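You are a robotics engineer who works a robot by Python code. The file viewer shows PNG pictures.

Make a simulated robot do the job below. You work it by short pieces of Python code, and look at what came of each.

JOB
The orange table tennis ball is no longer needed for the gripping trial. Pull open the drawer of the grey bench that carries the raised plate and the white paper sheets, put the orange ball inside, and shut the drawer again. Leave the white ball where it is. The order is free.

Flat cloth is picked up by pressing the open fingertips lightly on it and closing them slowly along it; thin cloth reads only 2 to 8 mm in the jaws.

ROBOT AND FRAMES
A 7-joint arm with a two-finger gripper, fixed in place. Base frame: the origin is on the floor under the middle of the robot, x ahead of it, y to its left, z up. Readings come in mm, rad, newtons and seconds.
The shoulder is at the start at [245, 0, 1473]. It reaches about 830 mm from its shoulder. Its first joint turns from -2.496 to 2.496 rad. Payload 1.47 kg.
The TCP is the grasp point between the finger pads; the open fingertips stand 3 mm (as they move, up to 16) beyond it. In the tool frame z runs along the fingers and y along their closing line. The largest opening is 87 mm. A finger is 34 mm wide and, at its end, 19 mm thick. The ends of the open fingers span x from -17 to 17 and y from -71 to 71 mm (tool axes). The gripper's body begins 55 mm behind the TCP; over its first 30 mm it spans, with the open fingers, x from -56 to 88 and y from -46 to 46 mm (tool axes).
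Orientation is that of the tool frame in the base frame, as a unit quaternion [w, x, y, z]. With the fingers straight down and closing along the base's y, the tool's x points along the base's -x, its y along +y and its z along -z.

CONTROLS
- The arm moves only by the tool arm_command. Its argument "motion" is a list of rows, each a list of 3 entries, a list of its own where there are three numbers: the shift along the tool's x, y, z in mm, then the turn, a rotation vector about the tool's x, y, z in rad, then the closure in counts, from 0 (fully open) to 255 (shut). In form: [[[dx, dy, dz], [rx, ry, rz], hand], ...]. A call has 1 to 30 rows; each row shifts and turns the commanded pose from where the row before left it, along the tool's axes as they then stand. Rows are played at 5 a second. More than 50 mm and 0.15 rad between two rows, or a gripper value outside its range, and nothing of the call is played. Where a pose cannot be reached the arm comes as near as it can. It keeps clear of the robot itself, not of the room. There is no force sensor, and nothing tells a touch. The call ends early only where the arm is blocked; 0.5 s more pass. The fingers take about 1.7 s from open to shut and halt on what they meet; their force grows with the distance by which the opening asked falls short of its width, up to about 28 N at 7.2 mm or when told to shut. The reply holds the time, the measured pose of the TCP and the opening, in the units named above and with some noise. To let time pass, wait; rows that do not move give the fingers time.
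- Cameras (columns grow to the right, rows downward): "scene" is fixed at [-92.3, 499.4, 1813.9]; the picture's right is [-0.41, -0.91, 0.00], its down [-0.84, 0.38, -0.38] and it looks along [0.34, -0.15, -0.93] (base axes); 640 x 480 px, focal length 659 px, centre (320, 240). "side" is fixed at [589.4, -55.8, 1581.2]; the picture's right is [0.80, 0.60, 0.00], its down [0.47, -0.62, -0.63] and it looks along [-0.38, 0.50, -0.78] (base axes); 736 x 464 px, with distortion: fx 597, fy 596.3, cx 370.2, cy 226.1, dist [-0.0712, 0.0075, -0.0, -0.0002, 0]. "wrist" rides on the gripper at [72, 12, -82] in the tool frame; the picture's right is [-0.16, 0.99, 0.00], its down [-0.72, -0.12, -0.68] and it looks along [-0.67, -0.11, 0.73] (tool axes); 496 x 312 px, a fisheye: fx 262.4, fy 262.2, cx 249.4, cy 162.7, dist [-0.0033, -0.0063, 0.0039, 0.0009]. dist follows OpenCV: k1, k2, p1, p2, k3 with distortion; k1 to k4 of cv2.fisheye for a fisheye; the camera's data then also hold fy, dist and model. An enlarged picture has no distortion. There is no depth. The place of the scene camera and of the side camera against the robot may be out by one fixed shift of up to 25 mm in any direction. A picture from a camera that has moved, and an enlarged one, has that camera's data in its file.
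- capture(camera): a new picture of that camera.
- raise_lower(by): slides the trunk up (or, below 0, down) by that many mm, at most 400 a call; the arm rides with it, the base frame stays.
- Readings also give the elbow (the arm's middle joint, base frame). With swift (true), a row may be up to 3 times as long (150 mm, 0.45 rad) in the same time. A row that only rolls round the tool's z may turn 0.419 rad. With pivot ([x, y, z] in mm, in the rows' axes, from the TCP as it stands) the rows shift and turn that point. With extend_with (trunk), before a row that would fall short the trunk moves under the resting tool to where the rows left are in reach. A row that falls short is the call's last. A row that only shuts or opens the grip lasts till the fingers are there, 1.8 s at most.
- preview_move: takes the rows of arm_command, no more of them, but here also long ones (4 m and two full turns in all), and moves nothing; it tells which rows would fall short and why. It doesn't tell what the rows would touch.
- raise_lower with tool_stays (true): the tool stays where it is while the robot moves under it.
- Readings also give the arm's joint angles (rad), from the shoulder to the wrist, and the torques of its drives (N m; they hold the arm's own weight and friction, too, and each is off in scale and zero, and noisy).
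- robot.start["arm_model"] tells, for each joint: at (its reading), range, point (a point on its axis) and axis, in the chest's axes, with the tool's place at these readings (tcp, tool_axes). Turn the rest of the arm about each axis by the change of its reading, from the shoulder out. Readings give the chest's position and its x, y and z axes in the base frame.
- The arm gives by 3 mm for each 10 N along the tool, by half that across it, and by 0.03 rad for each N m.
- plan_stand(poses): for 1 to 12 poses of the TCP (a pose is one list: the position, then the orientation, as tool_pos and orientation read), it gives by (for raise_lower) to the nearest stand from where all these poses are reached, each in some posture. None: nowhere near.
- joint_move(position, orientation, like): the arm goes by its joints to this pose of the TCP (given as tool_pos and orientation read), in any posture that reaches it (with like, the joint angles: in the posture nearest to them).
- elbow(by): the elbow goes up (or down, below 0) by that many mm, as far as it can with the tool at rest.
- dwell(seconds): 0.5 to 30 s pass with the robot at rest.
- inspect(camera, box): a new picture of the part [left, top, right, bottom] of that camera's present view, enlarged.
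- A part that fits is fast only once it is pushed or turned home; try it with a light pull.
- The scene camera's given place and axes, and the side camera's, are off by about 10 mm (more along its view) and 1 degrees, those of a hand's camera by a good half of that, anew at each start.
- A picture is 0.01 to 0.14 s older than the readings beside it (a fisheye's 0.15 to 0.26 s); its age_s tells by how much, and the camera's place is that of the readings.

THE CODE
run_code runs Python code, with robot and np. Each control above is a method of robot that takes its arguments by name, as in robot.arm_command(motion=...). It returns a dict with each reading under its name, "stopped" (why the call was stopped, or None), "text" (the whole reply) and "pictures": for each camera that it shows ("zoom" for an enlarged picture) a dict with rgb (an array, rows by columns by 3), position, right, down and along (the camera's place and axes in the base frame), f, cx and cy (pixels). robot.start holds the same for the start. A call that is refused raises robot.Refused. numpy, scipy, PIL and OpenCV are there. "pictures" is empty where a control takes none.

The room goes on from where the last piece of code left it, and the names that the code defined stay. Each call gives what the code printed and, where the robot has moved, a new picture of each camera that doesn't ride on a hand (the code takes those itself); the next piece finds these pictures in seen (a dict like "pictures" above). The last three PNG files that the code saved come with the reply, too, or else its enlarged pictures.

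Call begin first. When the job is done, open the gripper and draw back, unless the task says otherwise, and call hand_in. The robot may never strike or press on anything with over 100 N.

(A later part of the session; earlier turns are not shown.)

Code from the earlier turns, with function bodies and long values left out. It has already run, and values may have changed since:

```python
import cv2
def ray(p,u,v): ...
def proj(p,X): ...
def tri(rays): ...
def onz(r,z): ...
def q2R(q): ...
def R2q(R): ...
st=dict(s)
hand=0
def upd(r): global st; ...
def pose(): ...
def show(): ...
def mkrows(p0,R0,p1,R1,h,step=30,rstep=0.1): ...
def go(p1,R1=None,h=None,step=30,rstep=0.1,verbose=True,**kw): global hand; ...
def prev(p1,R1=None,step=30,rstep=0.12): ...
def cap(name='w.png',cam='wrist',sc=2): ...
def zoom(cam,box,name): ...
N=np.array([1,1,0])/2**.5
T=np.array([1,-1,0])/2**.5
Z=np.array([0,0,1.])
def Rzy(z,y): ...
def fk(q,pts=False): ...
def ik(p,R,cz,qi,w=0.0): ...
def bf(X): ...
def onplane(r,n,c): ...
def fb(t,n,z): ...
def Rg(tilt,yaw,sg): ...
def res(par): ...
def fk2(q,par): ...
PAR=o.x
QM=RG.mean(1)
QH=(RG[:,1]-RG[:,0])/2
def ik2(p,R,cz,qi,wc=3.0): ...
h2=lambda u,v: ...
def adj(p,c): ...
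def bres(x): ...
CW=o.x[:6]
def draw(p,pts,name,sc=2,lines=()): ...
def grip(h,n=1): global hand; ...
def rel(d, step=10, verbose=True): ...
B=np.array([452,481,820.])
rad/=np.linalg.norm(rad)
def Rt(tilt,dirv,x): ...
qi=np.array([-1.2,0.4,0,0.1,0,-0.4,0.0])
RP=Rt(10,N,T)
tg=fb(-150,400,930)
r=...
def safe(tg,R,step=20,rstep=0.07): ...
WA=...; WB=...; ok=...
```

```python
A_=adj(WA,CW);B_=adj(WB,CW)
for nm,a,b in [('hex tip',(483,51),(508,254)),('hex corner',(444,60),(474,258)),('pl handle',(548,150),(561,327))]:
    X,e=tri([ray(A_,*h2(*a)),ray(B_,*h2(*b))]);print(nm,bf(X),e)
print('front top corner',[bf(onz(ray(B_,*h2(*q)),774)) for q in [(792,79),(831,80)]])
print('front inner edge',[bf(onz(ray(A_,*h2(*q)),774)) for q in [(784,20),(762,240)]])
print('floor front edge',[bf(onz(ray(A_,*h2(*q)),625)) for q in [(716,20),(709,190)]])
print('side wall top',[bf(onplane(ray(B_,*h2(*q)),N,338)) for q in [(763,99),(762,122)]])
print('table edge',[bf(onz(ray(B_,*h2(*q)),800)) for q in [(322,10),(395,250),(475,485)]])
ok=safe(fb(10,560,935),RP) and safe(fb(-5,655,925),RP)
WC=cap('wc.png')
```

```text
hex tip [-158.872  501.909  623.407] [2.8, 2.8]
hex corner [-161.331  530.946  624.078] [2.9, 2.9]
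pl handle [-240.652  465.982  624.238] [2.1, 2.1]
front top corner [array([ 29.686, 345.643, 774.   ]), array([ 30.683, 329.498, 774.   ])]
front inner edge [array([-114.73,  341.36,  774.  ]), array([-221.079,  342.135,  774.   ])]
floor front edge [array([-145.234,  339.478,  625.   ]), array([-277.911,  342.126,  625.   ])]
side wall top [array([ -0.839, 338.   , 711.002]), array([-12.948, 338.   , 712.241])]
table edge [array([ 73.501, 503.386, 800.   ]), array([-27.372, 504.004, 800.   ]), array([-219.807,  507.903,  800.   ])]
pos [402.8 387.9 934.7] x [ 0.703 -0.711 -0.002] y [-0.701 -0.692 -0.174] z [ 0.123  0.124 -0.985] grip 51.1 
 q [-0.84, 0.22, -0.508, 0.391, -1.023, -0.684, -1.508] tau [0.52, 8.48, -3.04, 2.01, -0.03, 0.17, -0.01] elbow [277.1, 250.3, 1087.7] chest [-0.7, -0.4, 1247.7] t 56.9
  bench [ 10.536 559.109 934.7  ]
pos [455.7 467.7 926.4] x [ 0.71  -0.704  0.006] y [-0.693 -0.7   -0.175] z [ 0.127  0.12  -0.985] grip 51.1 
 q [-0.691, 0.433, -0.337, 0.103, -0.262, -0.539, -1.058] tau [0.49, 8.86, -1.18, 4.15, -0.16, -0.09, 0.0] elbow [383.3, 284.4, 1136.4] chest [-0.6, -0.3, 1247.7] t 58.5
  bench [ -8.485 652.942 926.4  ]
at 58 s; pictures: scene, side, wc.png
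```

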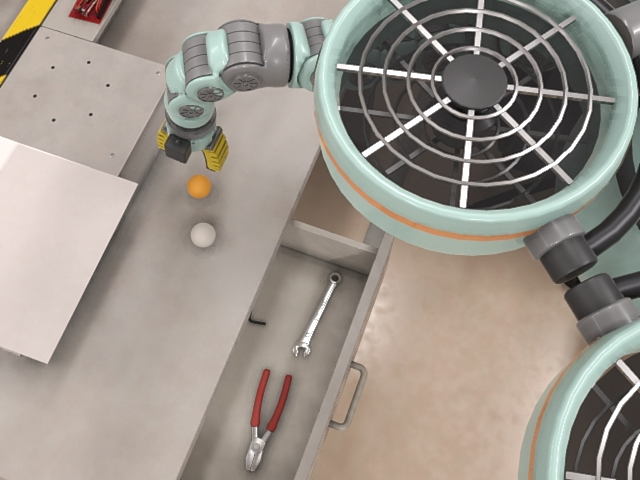

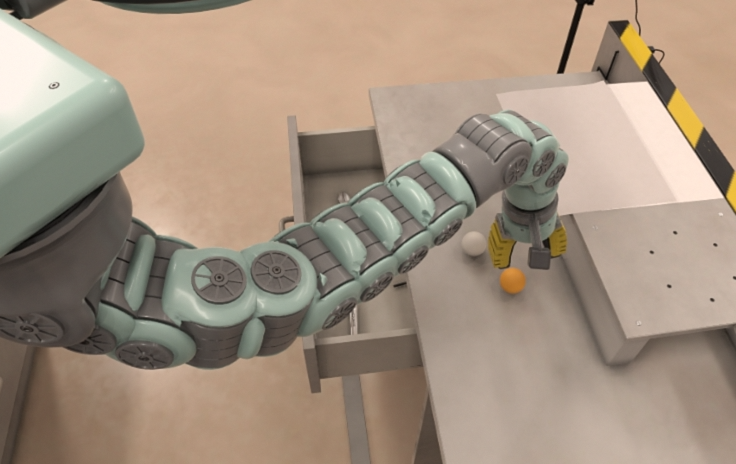

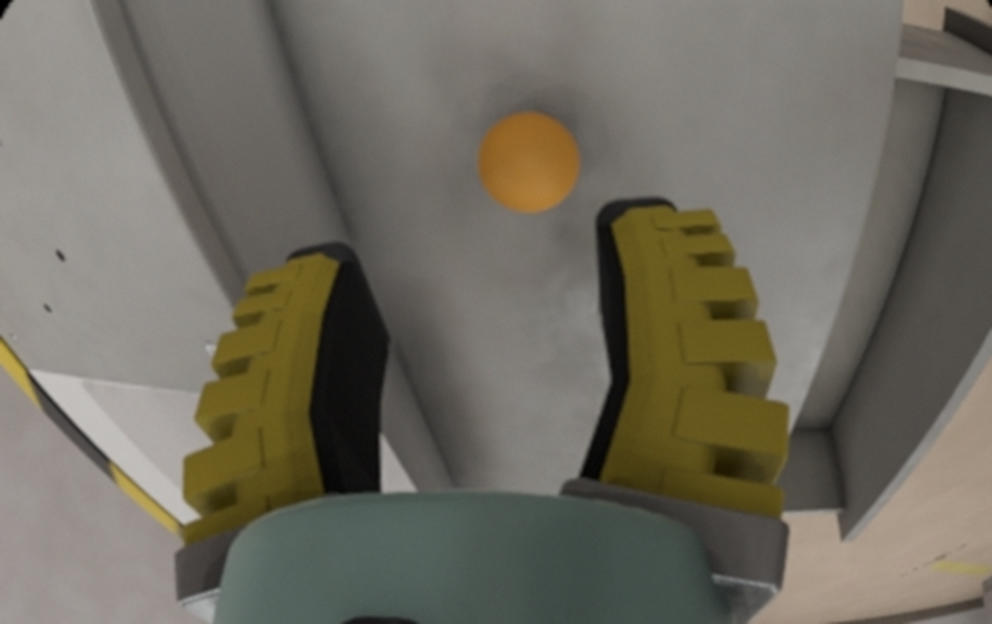

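```python
def ballfit(p,rad=20.):
    im=p['rgb'].astype(float);sc=4
    im=cv2.resize(im,None,fx=sc,fy=sc,interpolation=cv2.INTER_CUBIC)
    r_,g_,b_=im[...,0],im[...,1],im[...,2]
    m=((r_-b_)>45)&((r_-g_)>0.3*(r_-b_))&((r_-b_)/(r_+1)>0.4)
    n,lab,stt,cen=cv2.connectedComponentsWithStats(m.astype(np.uint8))
    k=1+np.argmax(stt[1:,4]);c=max(cv2.findContours((lab==k).astype(np.uint8),cv2.RETR_EXTERNAL,cv2.CHAIN_APPROX_NONE)[0],key=len)[:,0][::6]
    D_=np.array([ray(p,(u+.5)/sc-.5,(v+.5)/sc-.5)[1] for u,v in c])
    w=np.linalg.lstsq(D_,np.ones(len(D_)),rcond=None)[0];ca=1/np.linalg.norm(w);d=w*ca
    dist=rad/np.sqrt(1-ca**2)
    return np.array(p['position']),d,dist,np.std(D_@w)
rs=[]
for Wx in (WB,WC):
    o_,d_,dist,sd=ballfit(adj(Wx,CW));rs.append((o_,d_));print(bf(o_+d_*dist),bf(onz((o_,d_),820)),sd)
r=upd(robot.raise_lower(by=-55));show()
WD=cap('wd.png')
o_,d_,dist,sd=ballfit(adj(WD,CW));rs.append((o_,d_));print(bf(o_+d_*dist),bf(onz((o_,d_),820)),sd)
X,e=tri(rs);print(bf(X),e)
```

```text
[-20.123 664.12  822.361] [-21.909 668.341 820.   ] 3.304950482038643e-05
[-20.659 660.861 822.063] [-21.642 661.256 820.   ] 4.258531748367678e-05
pos [459.  467.6 871.2] x [ 0.709 -0.705  0.003] y [-0.694 -0.698 -0.176] z [ 0.126  0.123 -0.984] grip 51.1 
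 q [-0.691, 0.431, -0.335, 0.105, -0.267, -0.539, -1.061] tau [0.2, 10.36, -1.61, 2.99, -0.17, 0.12, -0.03] elbow [385.6, 281.8, 1082.0] chest [-0.7, -0.5, 1194.5] t 59.7
[-19.903 660.033 822.111] [-21.321 660.585 820.   ] 7.159077140269835e-05
[-18.678 659.922 824.676] [0.3, 0.8, 0.6]
at 60 s; pictures: scene, side, wd.png
```

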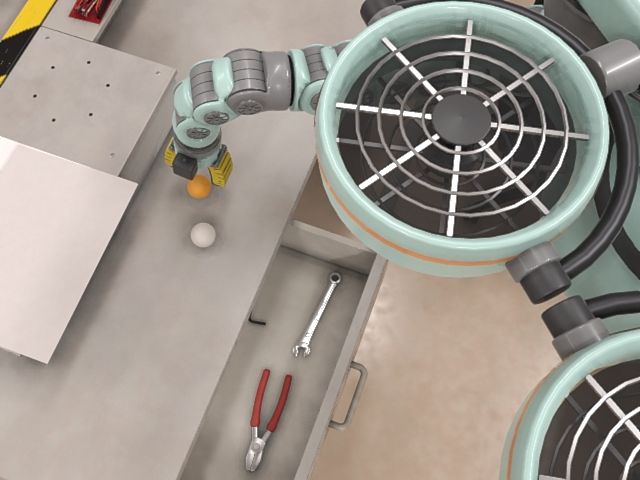

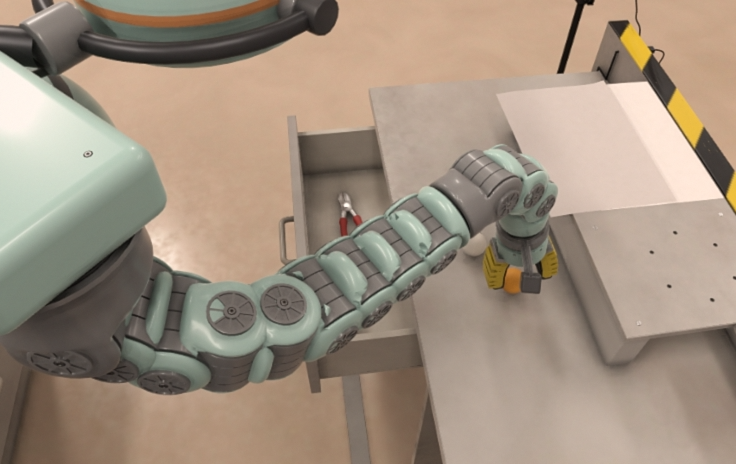

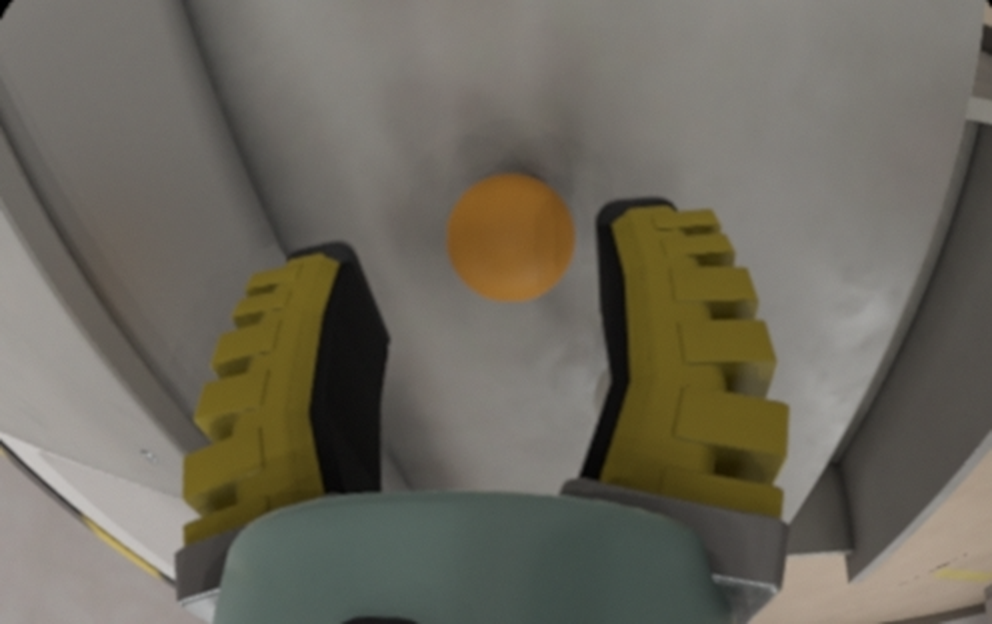

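```python
BC=fb(-20,659.5,821.5)
zt=RP[:,2]
go(BC-zt*75,RP,h=80,step=10)
r=upd(robot.raise_lower(by=-30));show()
go(BC-zt*30,RP,step=6)
WE=cap('we.png')
p,R=pose()
o_,d_,dist,sd=ballfit(adj(WE,CW));X=o_+d_*dist;print(bf(X),'tool',R.T@(X-p),sd)
Zs=zoom('side',[440,200,600,320],'z1.png')
Zc=zoom('scene',[130,120,290,260],'z2.png')
```

```text
pos [441.  469.3 893.9] x [ 0.708 -0.706 -0.005] y [-0.696 -0.697 -0.173] z [ 0.119  0.125 -0.985] grip 61.6 
 q [-0.682, 0.429, -0.37, 0.131, -0.286, -0.576, -1.037] tau [0.03, 10.19, -1.74, 3.09, -0.09, 0.01, 0.04] elbow [375.2, 286.0, 1094.0] chest [-0.7, -0.6, 1194.4] t 60.8
pos [440.7 471.9 865.4] x [ 0.708 -0.707 -0.005] y [-0.696 -0.696 -0.175] z [ 0.12   0.127 -0.985] grip 61.6 
 q [-0.681, 0.431, -0.372, 0.129, -0.284, -0.576, -1.035] tau [0.17, 9.74, -1.5, 2.74, -0.1, 0.01, -0.05] elbow [376.3, 287.5, 1064.1] chest [0.0, -1.0, 1163.6] t 61.8
pos [448.3 476.4 849.8] x [ 0.709 -0.705  0.005] y [-0.695 -0.699 -0.17 ] z [ 0.124  0.117 -0.985] grip 61.6 
 q [-0.744, 0.459, -0.314, 0.079, -0.208, -0.529, -1.023] tau [0.76, 10.68, -1.21, 3.09, -0.25, 0.04, 0.0] elbow [383.9, 295.1, 1069.3] chest [-0.2, -1.1, 1163.7] t 62.9
[-21.523 659.115 823.055] tool [-1.78  -0.628 27.241] 9.827576152269517e-05
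at 63 s; pictures: scene, side, we.png, z1.png, z2.png
```

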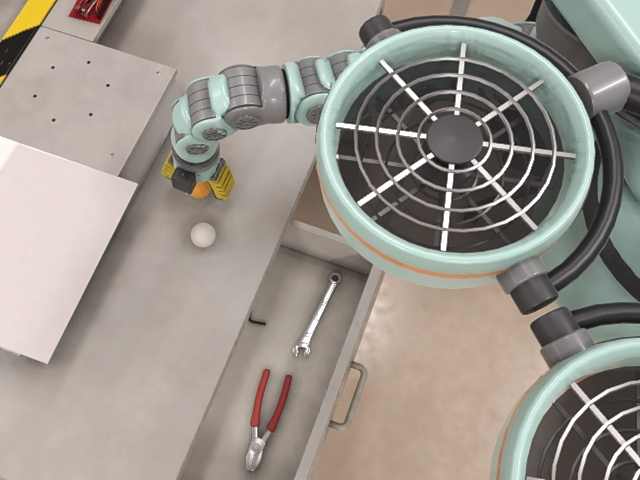

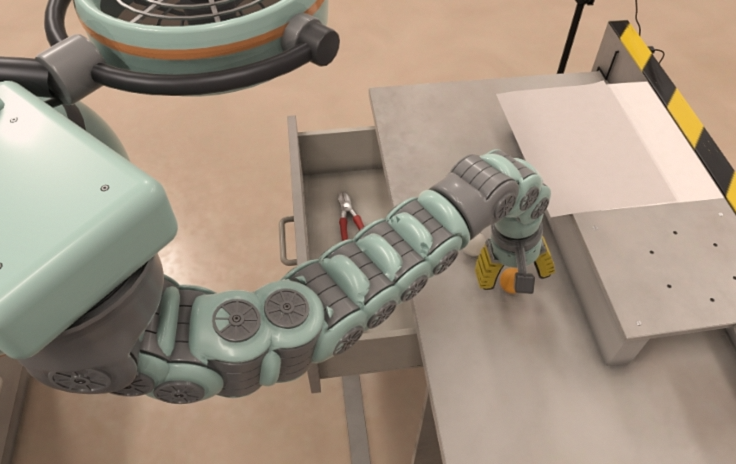

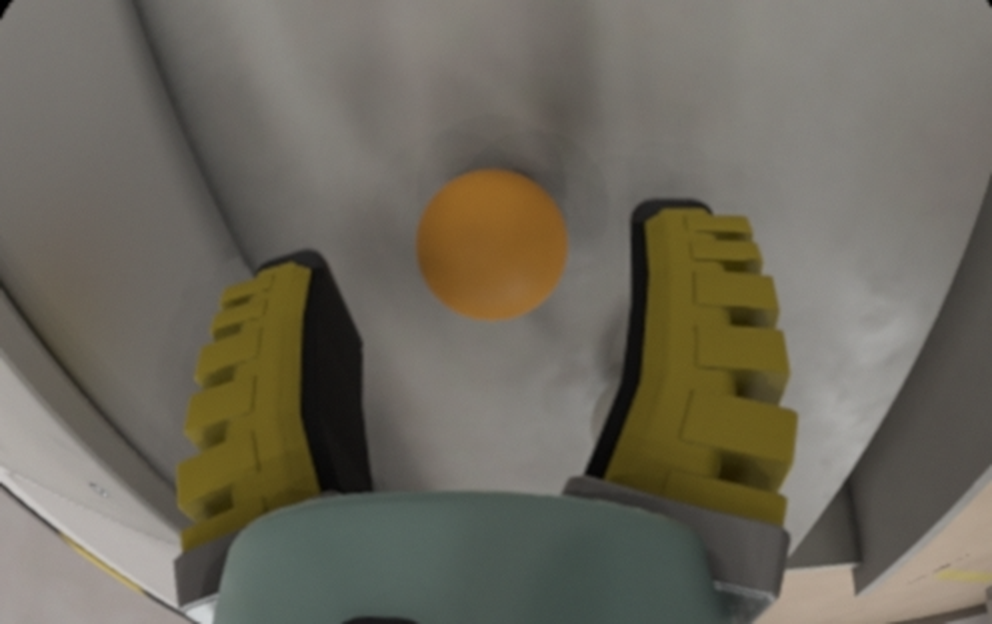

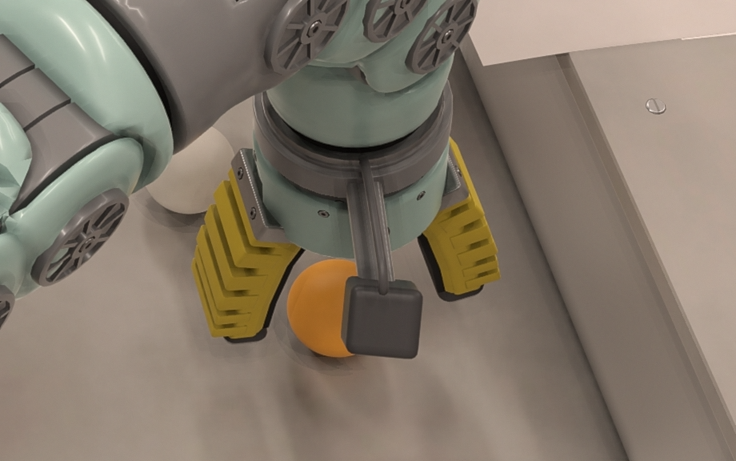

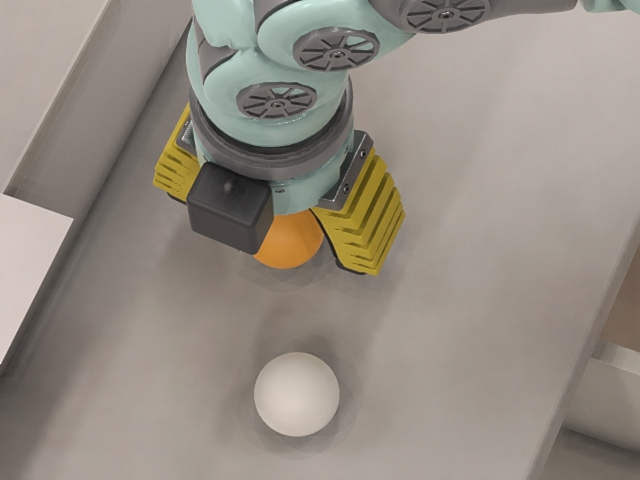

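```python
p,R=pose()
rel(R@np.array([-1.5,0,22.5]),step=4)
WF=cap('w0.png')
p,R=pose()
o_,d_,dist,sd=ballfit(adj(WF,CW));X=o_+d_*dist;print(bf(X),'tool',R.T@(X-p),sd)
r=upd(robot.arm_command(motion=[[[0,0,0],[0,0,0],h] for h in (100,115,128,140,150,158,158,158)]));hand=158;show()
WG=cap('w1.png')
p,R=pose()
o_,d_,dist,sd=ballfit(adj(WG,CW));X=o_+d_*dist;print(bf(X),'tool',R.T@(X-p),sd)
Zs=zoom('side',[440,200,600,320],'z1.png')
```

```text
pos [448.6 479.7 827.1] x [ 0.709 -0.705  0.004] y [-0.695 -0.699 -0.168] z [ 0.121  0.116 -0.986] grip 61.6 
 q [-0.812, 0.471, -0.265, 0.038, -0.173, -0.483, -1.018] tau [0.83, 10.88, -0.87, 3.18, -0.25, 0.1, -0.02] elbow [381.4, 300.3, 1066.6] chest [-0.2, -1.1, 1163.7] t 64.3
  bench [-21.991 656.407 827.1  ]
[-20.217 659.269 820.143] tool [ 1.753 -1.649  7.345] 0.00014441179715317433
pos [449.1 479.1 826.8] x [ 0.709 -0.705  0.005] y [-0.695 -0.699 -0.17 ] z [ 0.124  0.117 -0.985] grip 35.7 
 q [-0.812, 0.471, -0.265, 0.038, -0.175, -0.483, -1.018] tau [0.32, 10.37, -0.7, 2.48, -0.15, -0.1, -0.02] elbow [381.4, 300.3, 1066.6] chest [-0.2, -1.1, 1163.7] t 67.5
[-21.858 660.618 821.42 ] tool [-0.663 -3.305  6.027] 0.0006495652666661819
at 68 s; pictures: scene, side, w0.png, w1.png, z1.png
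```

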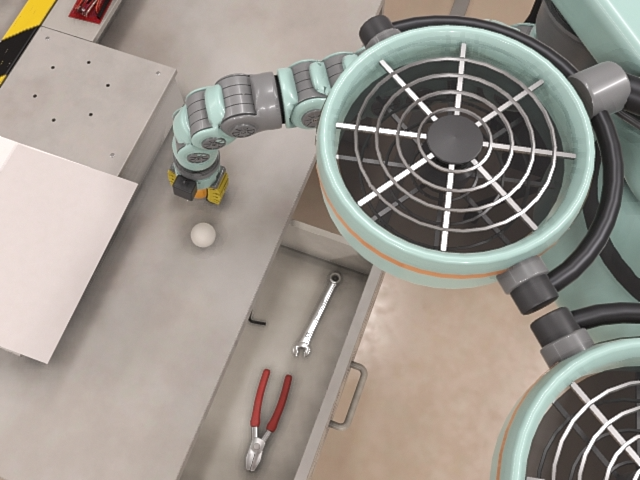

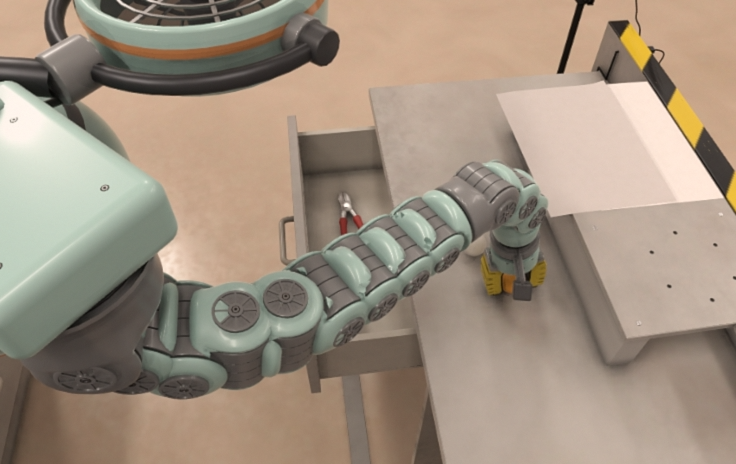

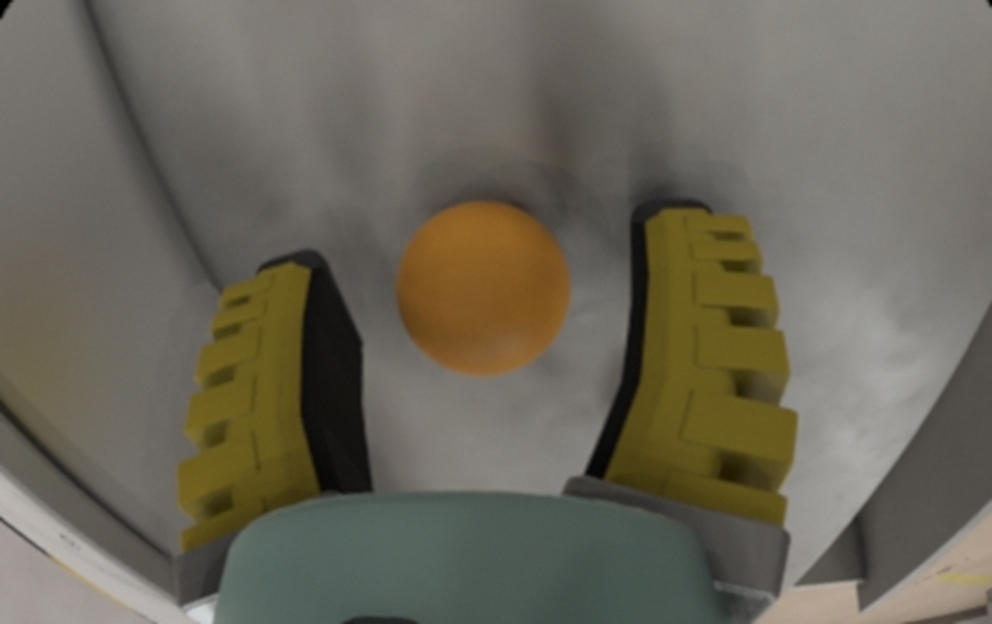

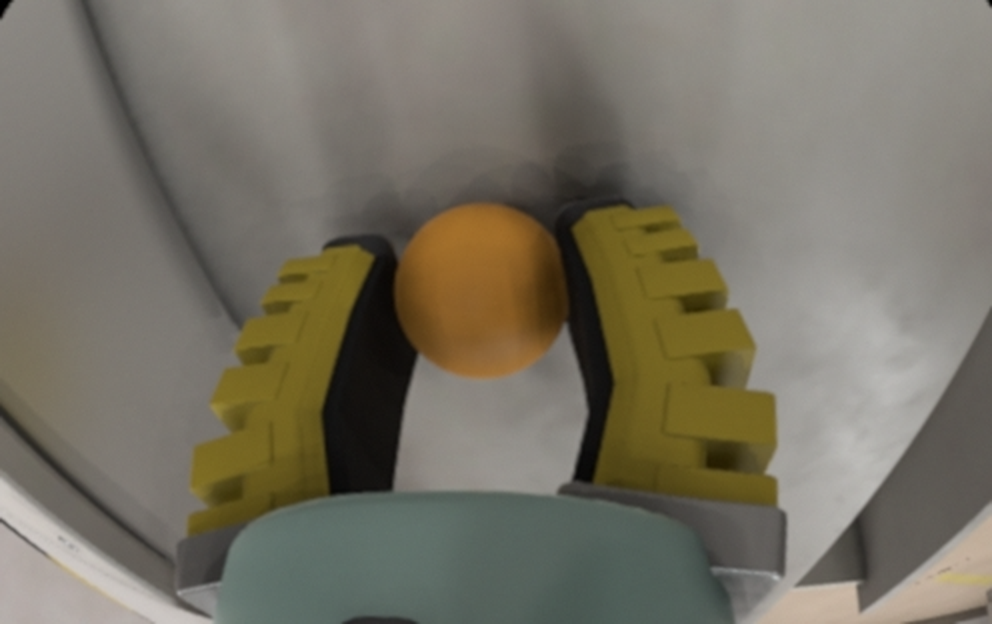

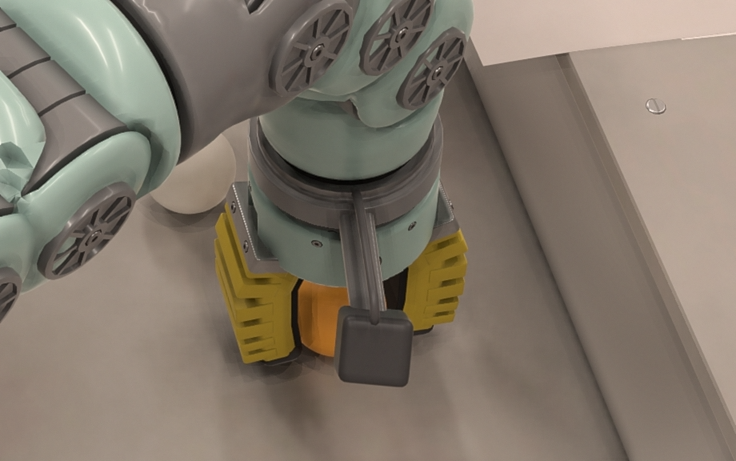

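```python
hand=161
rel(Z*20,step=4)
WH=cap('w1.png')
p,R=pose()
o_,d_,dist,sd=ballfit(adj(WH,CW));X=o_+d_*dist;print(bf(X),'tool',R.T@(X-p),sd)
# plan the placement
for tl in (5,10):
  for cz in (1000,1040,1080,1120):
    out=[];q=np.array(st['joint angles'])
    for z in (860,760,650):
        tg=fb(-115,452-(z-650)*np.tan(np.radians(tl)),z)
        q,e=ik2(tg,Rt(tl,N,T),cz,q)
        P=fk2(q,PAR)[2]+[0,0,cz]
        out.append((round(e),round(float(np.max(np.abs(q-QM)/QH)),2),bf(P[9]).round().tolist(),bf(P[12]).round().tolist()))
    print(tl,cz,out)
```

```text
pos [449.2 478.6 847.4] x [ 0.707 -0.707  0.008] y [-0.696 -0.698 -0.169] z [ 0.125  0.114 -0.986] grip 34.8 
 q [-0.77, 0.473, -0.295, 0.058, -0.18, -0.511, -1.018] tau [0.09, 10.85, -0.64, 3.18, -0.11, 0.04, -0.05] elbow [384.8, 296.7, 1072.7] chest [-0.2, -1.1, 1163.7] t 68.8
  bench [-20.789 656.054 847.4  ]
[-22.3   663.456 838.305] tool [-1.578 -5.759 10.205] 0.0016192523925414057
5 1000 [(44, 1.0, [14.0, 407.0, 1028.0], [-109.0, 450.0, 1064.0]), (41, 1.0, [-9.0, 399.0, 963.0], [-131.0, 453.0, 983.0]), (0, 1.0, [-39.0, 295.0, 822.0], [-101.0, 407.0, 866.0])]
5 1040 [(38, 1.0, [1.0, 401.0, 1061.0], [-126.0, 444.0, 1084.0]), (40, 1.0, [-16.0, 384.0, 956.0], [-132.0, 450.0, 978.0]), (0, 0.94, [-30.0, 296.0, 839.0], [-100.0, 409.0, 867.0])]
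5 1080 [(43, 1.0, [-9.0, 399.0, 1066.0], [-134.0, 447.0, 1085.0]), (0, 1.0, [-43.0, 283.0, 932.0], [-102.0, 397.0, 976.0]), (0, 0.87, [-21.0, 300.0, 858.0], [-100.0, 411.0, 869.0])]
5 1120 [(45, 1.0, [-20.0, 396.0, 1112.0], [-143.0, 449.0, 1083.0]), (23, 1.0, [-36.0, 382.0, 1072.0], [-126.0, 436.0, 979.0]), (0, 0.83, [-15.0, 394.0, 981.0], [-103.0, 429.0, 877.0])]
10 1000 [(62, 1.0, [-2.0, 395.0, 1027.0], [-128.0, 432.0, 1061.0]), (54, 1.0, [-22.0, 388.0, 965.0], [-148.0, 435.0, 983.0]), (0, 0.97, [-42.0, 276.0, 816.0], [-102.0, 388.0, 862.0])]
10 1040 [(55, 1.0, [-17.0, 387.0, 1060.0], [-145.0, 424.0, 1080.0]), (53, 1.0, [-30.0, 369.0, 952.0], [-148.0, 431.0, 974.0]), (0, 0.91, [-32.0, 277.0, 832.0], [-101.0, 390.0, 863.0])]
10 1080 [(59, 1.0, [-26.0, 384.0, 1072.0], [-155.0, 423.0, 1086.0]), (46, 1.0, [-43.0, 376.0, 1046.0], [-151.0, 427.0, 974.0]), (0, 0.97, [-41.0, 370.0, 994.0], [-107.0, 410.0, 875.0])]
10 1120 [(61, 1.0, [-38.0, 378.0, 1111.0], [-165.0, 423.0, 1080.0]), (34, 1.0, [-50.0, 366.0, 1070.0], [-140.0, 415.0, 972.0]), (0, 0.87, [-23.0, 382.0, 987.0], [-104.0, 411.0, 874.0])]
at 69 s; pictures: scene, side, w1.png
```

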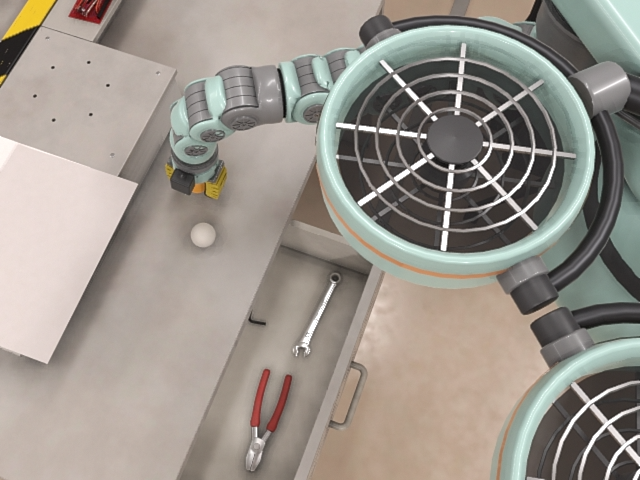

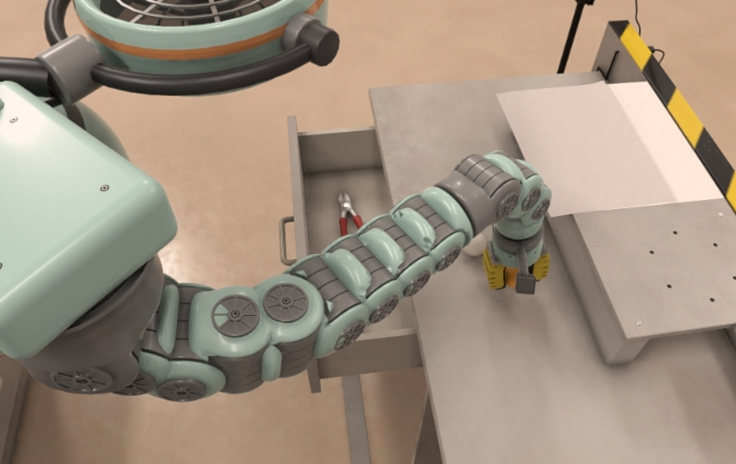

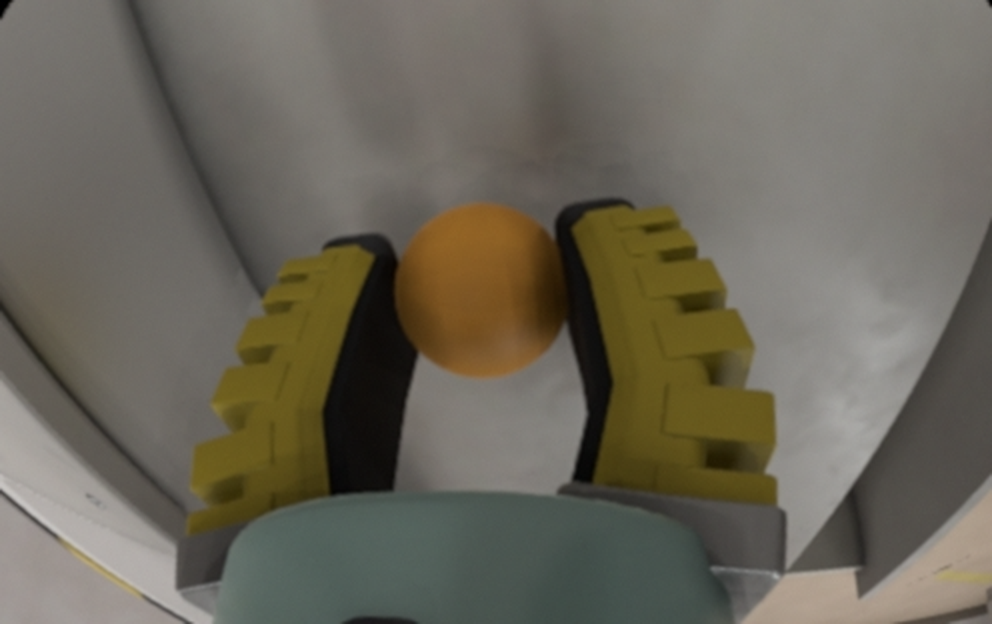

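```python
r=upd(robot.raise_lower(by=95));show()
ok=safe(fb(-70,530,920),RP,step=15) and safe(fb(-105,430,865),RP,step=15)
WI=cap('w1.png')
```

```text
pos [449.8 479.4 942.5] x [ 0.709 -0.706  0.008] y [-0.695 -0.699 -0.169] z [ 0.125  0.114 -0.986] grip 34.8 
 q [-0.771, 0.473, -0.291, 0.061, -0.178, -0.517, -1.021] tau [-0.04, 10.87, -0.59, 3.36, -0.13, 0.07, 0.04] elbow [383.6, 298.2, 1166.3] chest [-0.7, -0.1, 1254.7] t 70.7
pos [326.4 424.2 919.3] x [ 0.707 -0.707 -0.003] y [-0.696 -0.695 -0.18 ] z [ 0.125  0.129 -0.984] grip 34.8 
 q [-0.866, 0.216, -0.565, 0.312, -1.025, -0.63, -1.187] tau [0.46, 7.86, -4.76, 1.39, -0.1, -0.01, -0.07] elbow [240.4, 250.9, 1093.2] chest [1.0, 0.2, 1256.3] t 73.2
  bench [-69.155 530.754 919.3  ]
pos [229.4 377.9 865. ] x [ 0.706 -0.708 -0.002] y [-0.698 -0.695 -0.172] z [ 0.12   0.123 -0.985] grip 34.8 
 q [-1.182, 0.12, -0.639, 0.379, -1.333, -0.586, -1.134] tau [0.7, 7.02, -4.67, 0.9, -0.04, -0.04, -0.09] elbow [145.9, 200.1, 1059.8] chest [0.5, -0.6, 1235.7] t 75.2
  bench [-105.005  429.426  865.   ]
at 75 s; pictures: scene, side, w1.png
```

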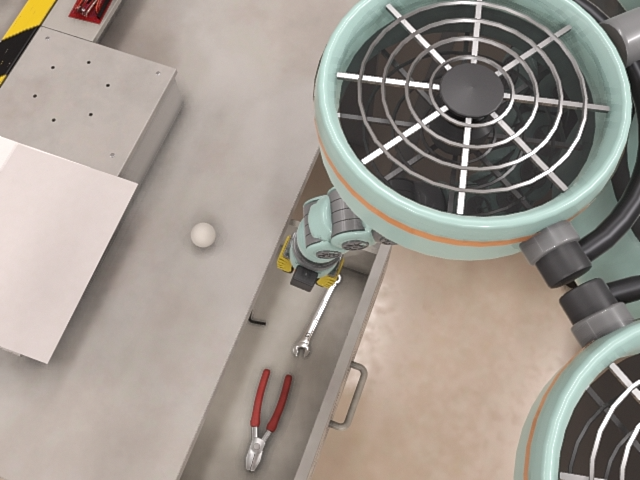

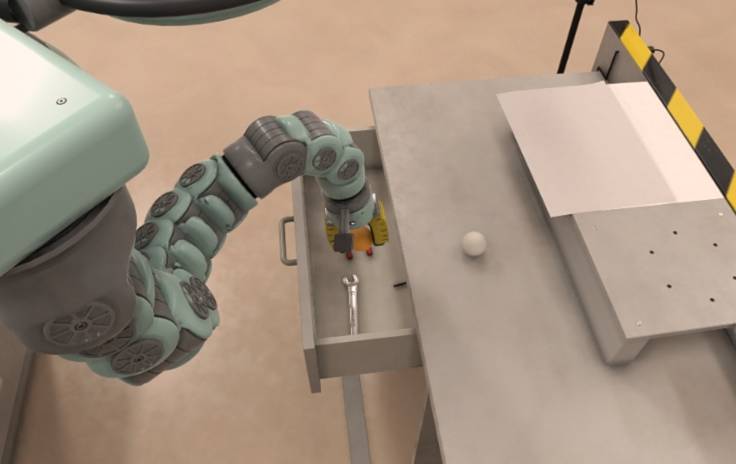

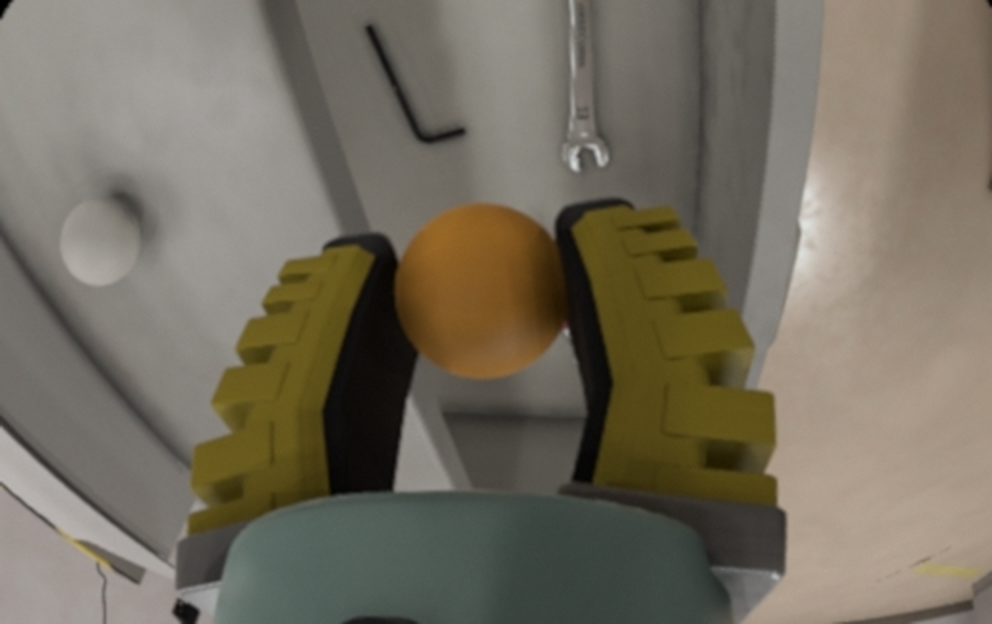

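```python
ok=safe(fb(-125,427,855),RP,step=8)
r=upd(robot.raise_lower(by=-60));show();print(bf(pose()[0]))
WJ=cap('w0.png')
r=upd(robot.raise_lower(by=-45));show();print(bf(pose()[0]))
WK=cap('w1.png')
Zs=zoom('side',[270,150,450,330],'z1.png')
```

```text
pos [212.2 389.7 856.2] x [ 0.705 -0.709 -0.003] y [-0.7   -0.694 -0.169] z [ 0.118  0.122 -0.986] grip 34.8 
 q [-1.134, 0.131, -0.627, 0.335, -1.265, -0.578, -1.009] tau [0.48, 6.86, -5.42, 1.13, -0.18, 0.03, -0.08] elbow [152.4, 202.6, 1053.0] chest [0.5, -0.7, 1235.7] t 76.2
  bench [-125.511  425.608  856.2  ]
pos [212.1 391.2 795.5] x [ 0.705 -0.709 -0.002] y [-0.699 -0.694 -0.172] z [ 0.12   0.123 -0.985] grip 34.8 
 q [-1.122, 0.129, -0.639, 0.332, -1.288, -0.578, -1.011] tau [0.57, 6.64, -5.13, 1.06, -0.1, -0.03, 0.02] elbow [148.1, 205.6, 997.0] chest [-0.3, 0.6, 1173.8] t 77.4
[-126.643  426.598  795.5  ]
pos [212.6 390.5 751.3] x [ 0.705 -0.709 -0.002] y [-0.699 -0.694 -0.172] z [ 0.12   0.123 -0.985] grip 34.8 
 q [-1.117, 0.127, -0.641, 0.33, -1.29, -0.574, -1.007] tau [0.8, 6.61, -5.1, 1.26, -0.08, 0.03, -0.02] elbow [150.0, 206.8, 949.9] chest [0.5, 0.0, 1131.4] t 78.5
[-125.794  426.456  751.3  ]
at 79 s; pictures: scene, side, w0.png, w1.png, z1.png
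```

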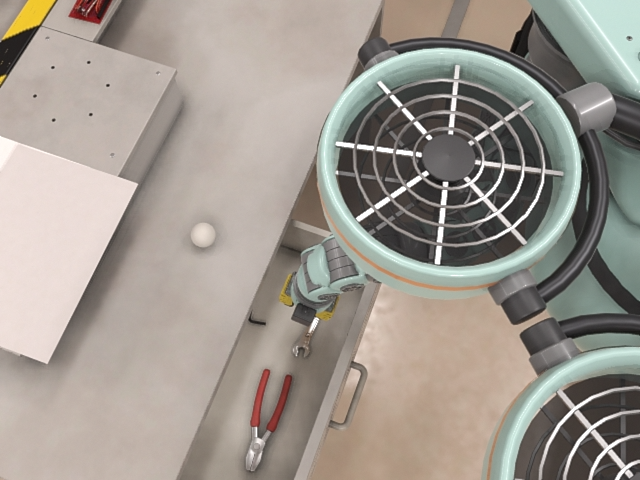

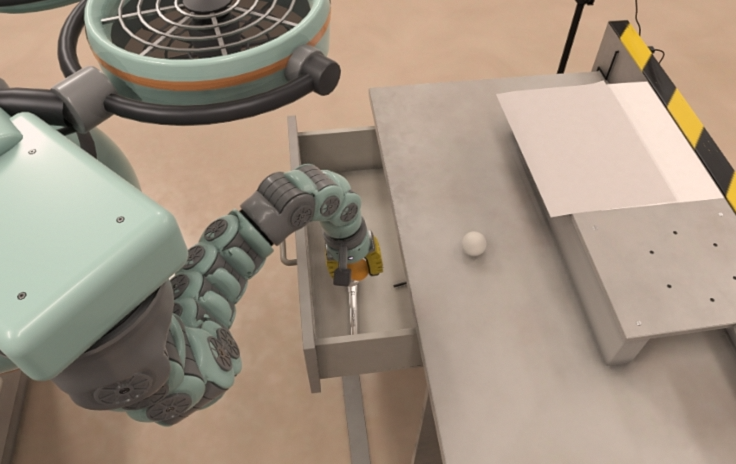

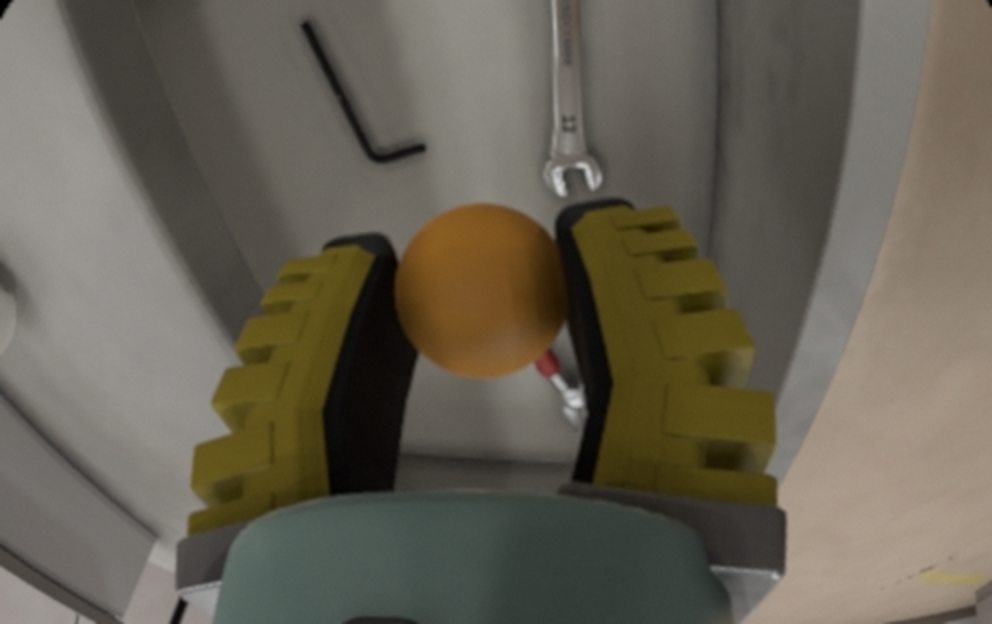

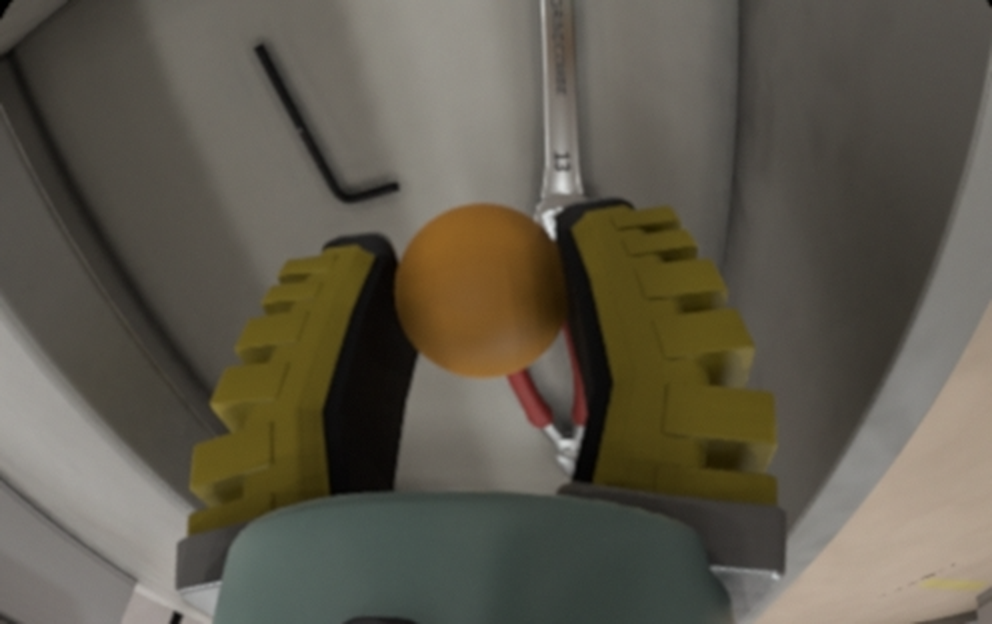

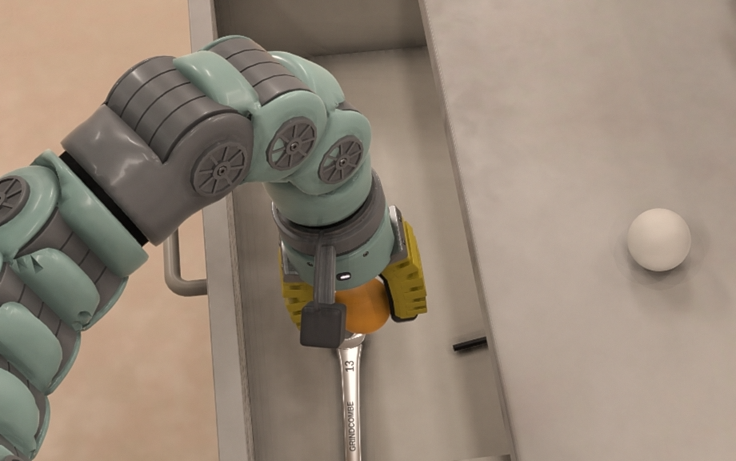

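```python
ok=safe(fb(-122,452,695),RP,step=7)
WL=cap('w1.png')
I_,J_,K_,L_=[adj(x,CW) for x in (WI,WJ,WK,WL)]
F={'tip':[(A_,(483,51)),(B_,(508,254)),(I_,(465,131)),(J_,(425,148)),(K_,(398,186))],
'corner':[(A_,(444,60)),(B_,(474,258)),(I_,(425,138)),(J_,(377,158)),(K_,(346,198))],
'long':[(B_,(430,166)),(I_,(369,26)),(J_,(305,23)),(K_,(260,46))],
'13':[(A_,(600,32)),(I_,(583,112)),(J_,(569,123)),(K_,(562,161))]}
for k,v in F.items():
    X,e=tri([ray(p,*h2(*uv)) for p,uv in v]);print(k,bf(X),e,proj(L_,X)*2+.5)
Zs=zoom('side',[270,170,450,350],'z1.png')
```

```text
pos [231.8 405.6 694.1] x [ 0.705 -0.709 -0.003] y [-0.7   -0.694 -0.169] z [ 0.118  0.122 -0.986] grip 34.8 
 q [-0.963, 0.136, -0.593, 0.271, -1.148, -0.541, -0.939] tau [0.21, 6.73, -6.3, 1.57, -0.21, 0.04, -0.09] elbow [179.0, 220.0, 908.2] chest [0.5, 0.2, 1107.2] t 80.7
  bench [-122.895  450.71   694.1  ]
tip [-159.24   502.22   624.585] [3.4, 2.5, 1.7, 0.9, 0.8] [[414.236 259.507]]
corner [-160.638  530.713  627.358] [3.7, 2.5, 1.2, 1.2, 0.6] [[349.486 269.807]]
long [-75.083 551.906 622.992] [0.4, 1.7, 0.7, 0.8] [[234.609  82.767]]
13 [-150.546  420.925  630.595] [3.4, 1.2, 1.6, 1.6] [[627.794 242.79 ]]
at 81 s; pictures: scene, side, w1.png, z1.png
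```

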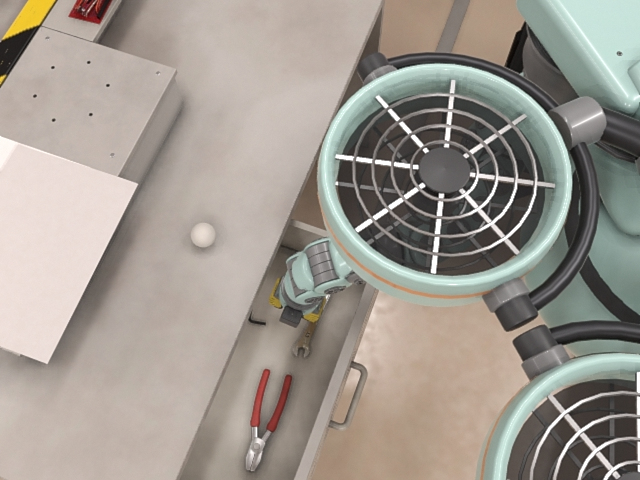

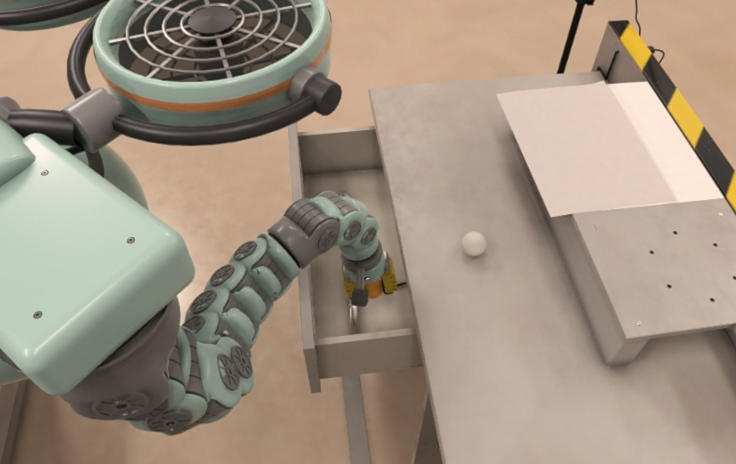

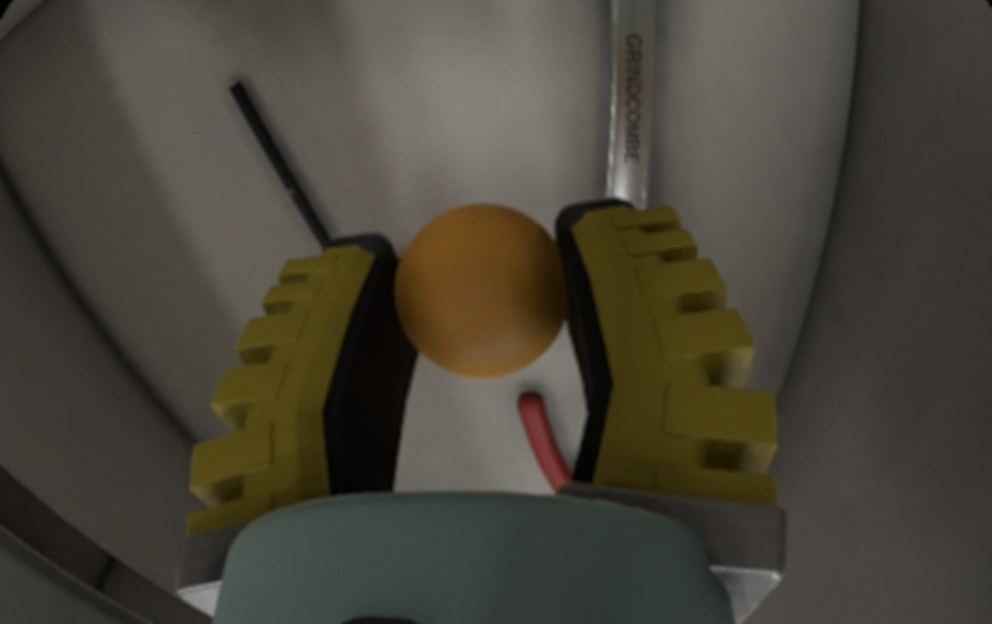

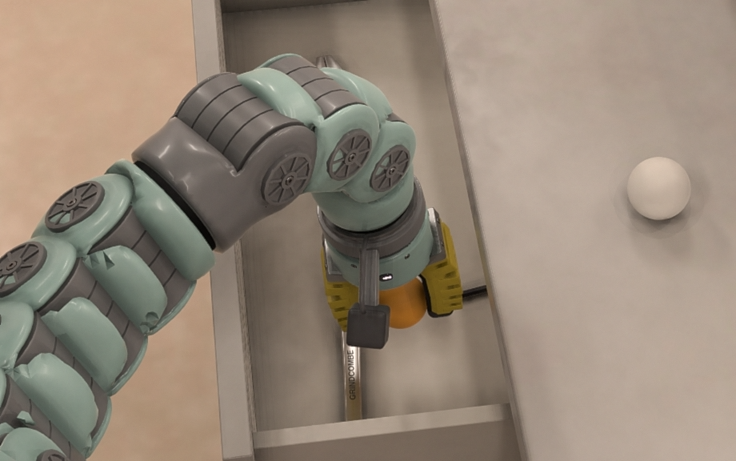

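```python
ok=safe(fb(-120,468,661),RP,step=5)
WM=cap('w1.png')
M_=adj(WM,CW)
Zs=zoom('side',[320,230,440,350],'z1.png')
Zc=zoom('scene',[220,250,360,370],'z2.png')
Xl=tri([ray(p,*h2(*uv)) for p,uv in F['long']+[(L_,(235,86))]])[0];print(bf(Xl),proj(M_,Xl)*2+.5)
```

```text
pos [247.  416.  660.9] x [ 0.711 -0.703  0.005] y [-0.691 -0.7   -0.181] z [ 0.131  0.125 -0.983] grip 34.8 
 q [-0.885, 0.155, -0.539, 0.216, -1.031, -0.501, -0.866] tau [0.4, 6.92, -5.91, 2.99, -0.19, 0.05, 0.0] elbow [205.0, 230.8, 891.7] chest [0.3, 0.1, 1107.2] t 82.7
  bench [-119.501  468.812  660.9  ]
[-75.305 551.885 623.127] [[222.357 120.812]]
at 83 s; pictures: scene, side, w1.png, z1.png, z2.png
```

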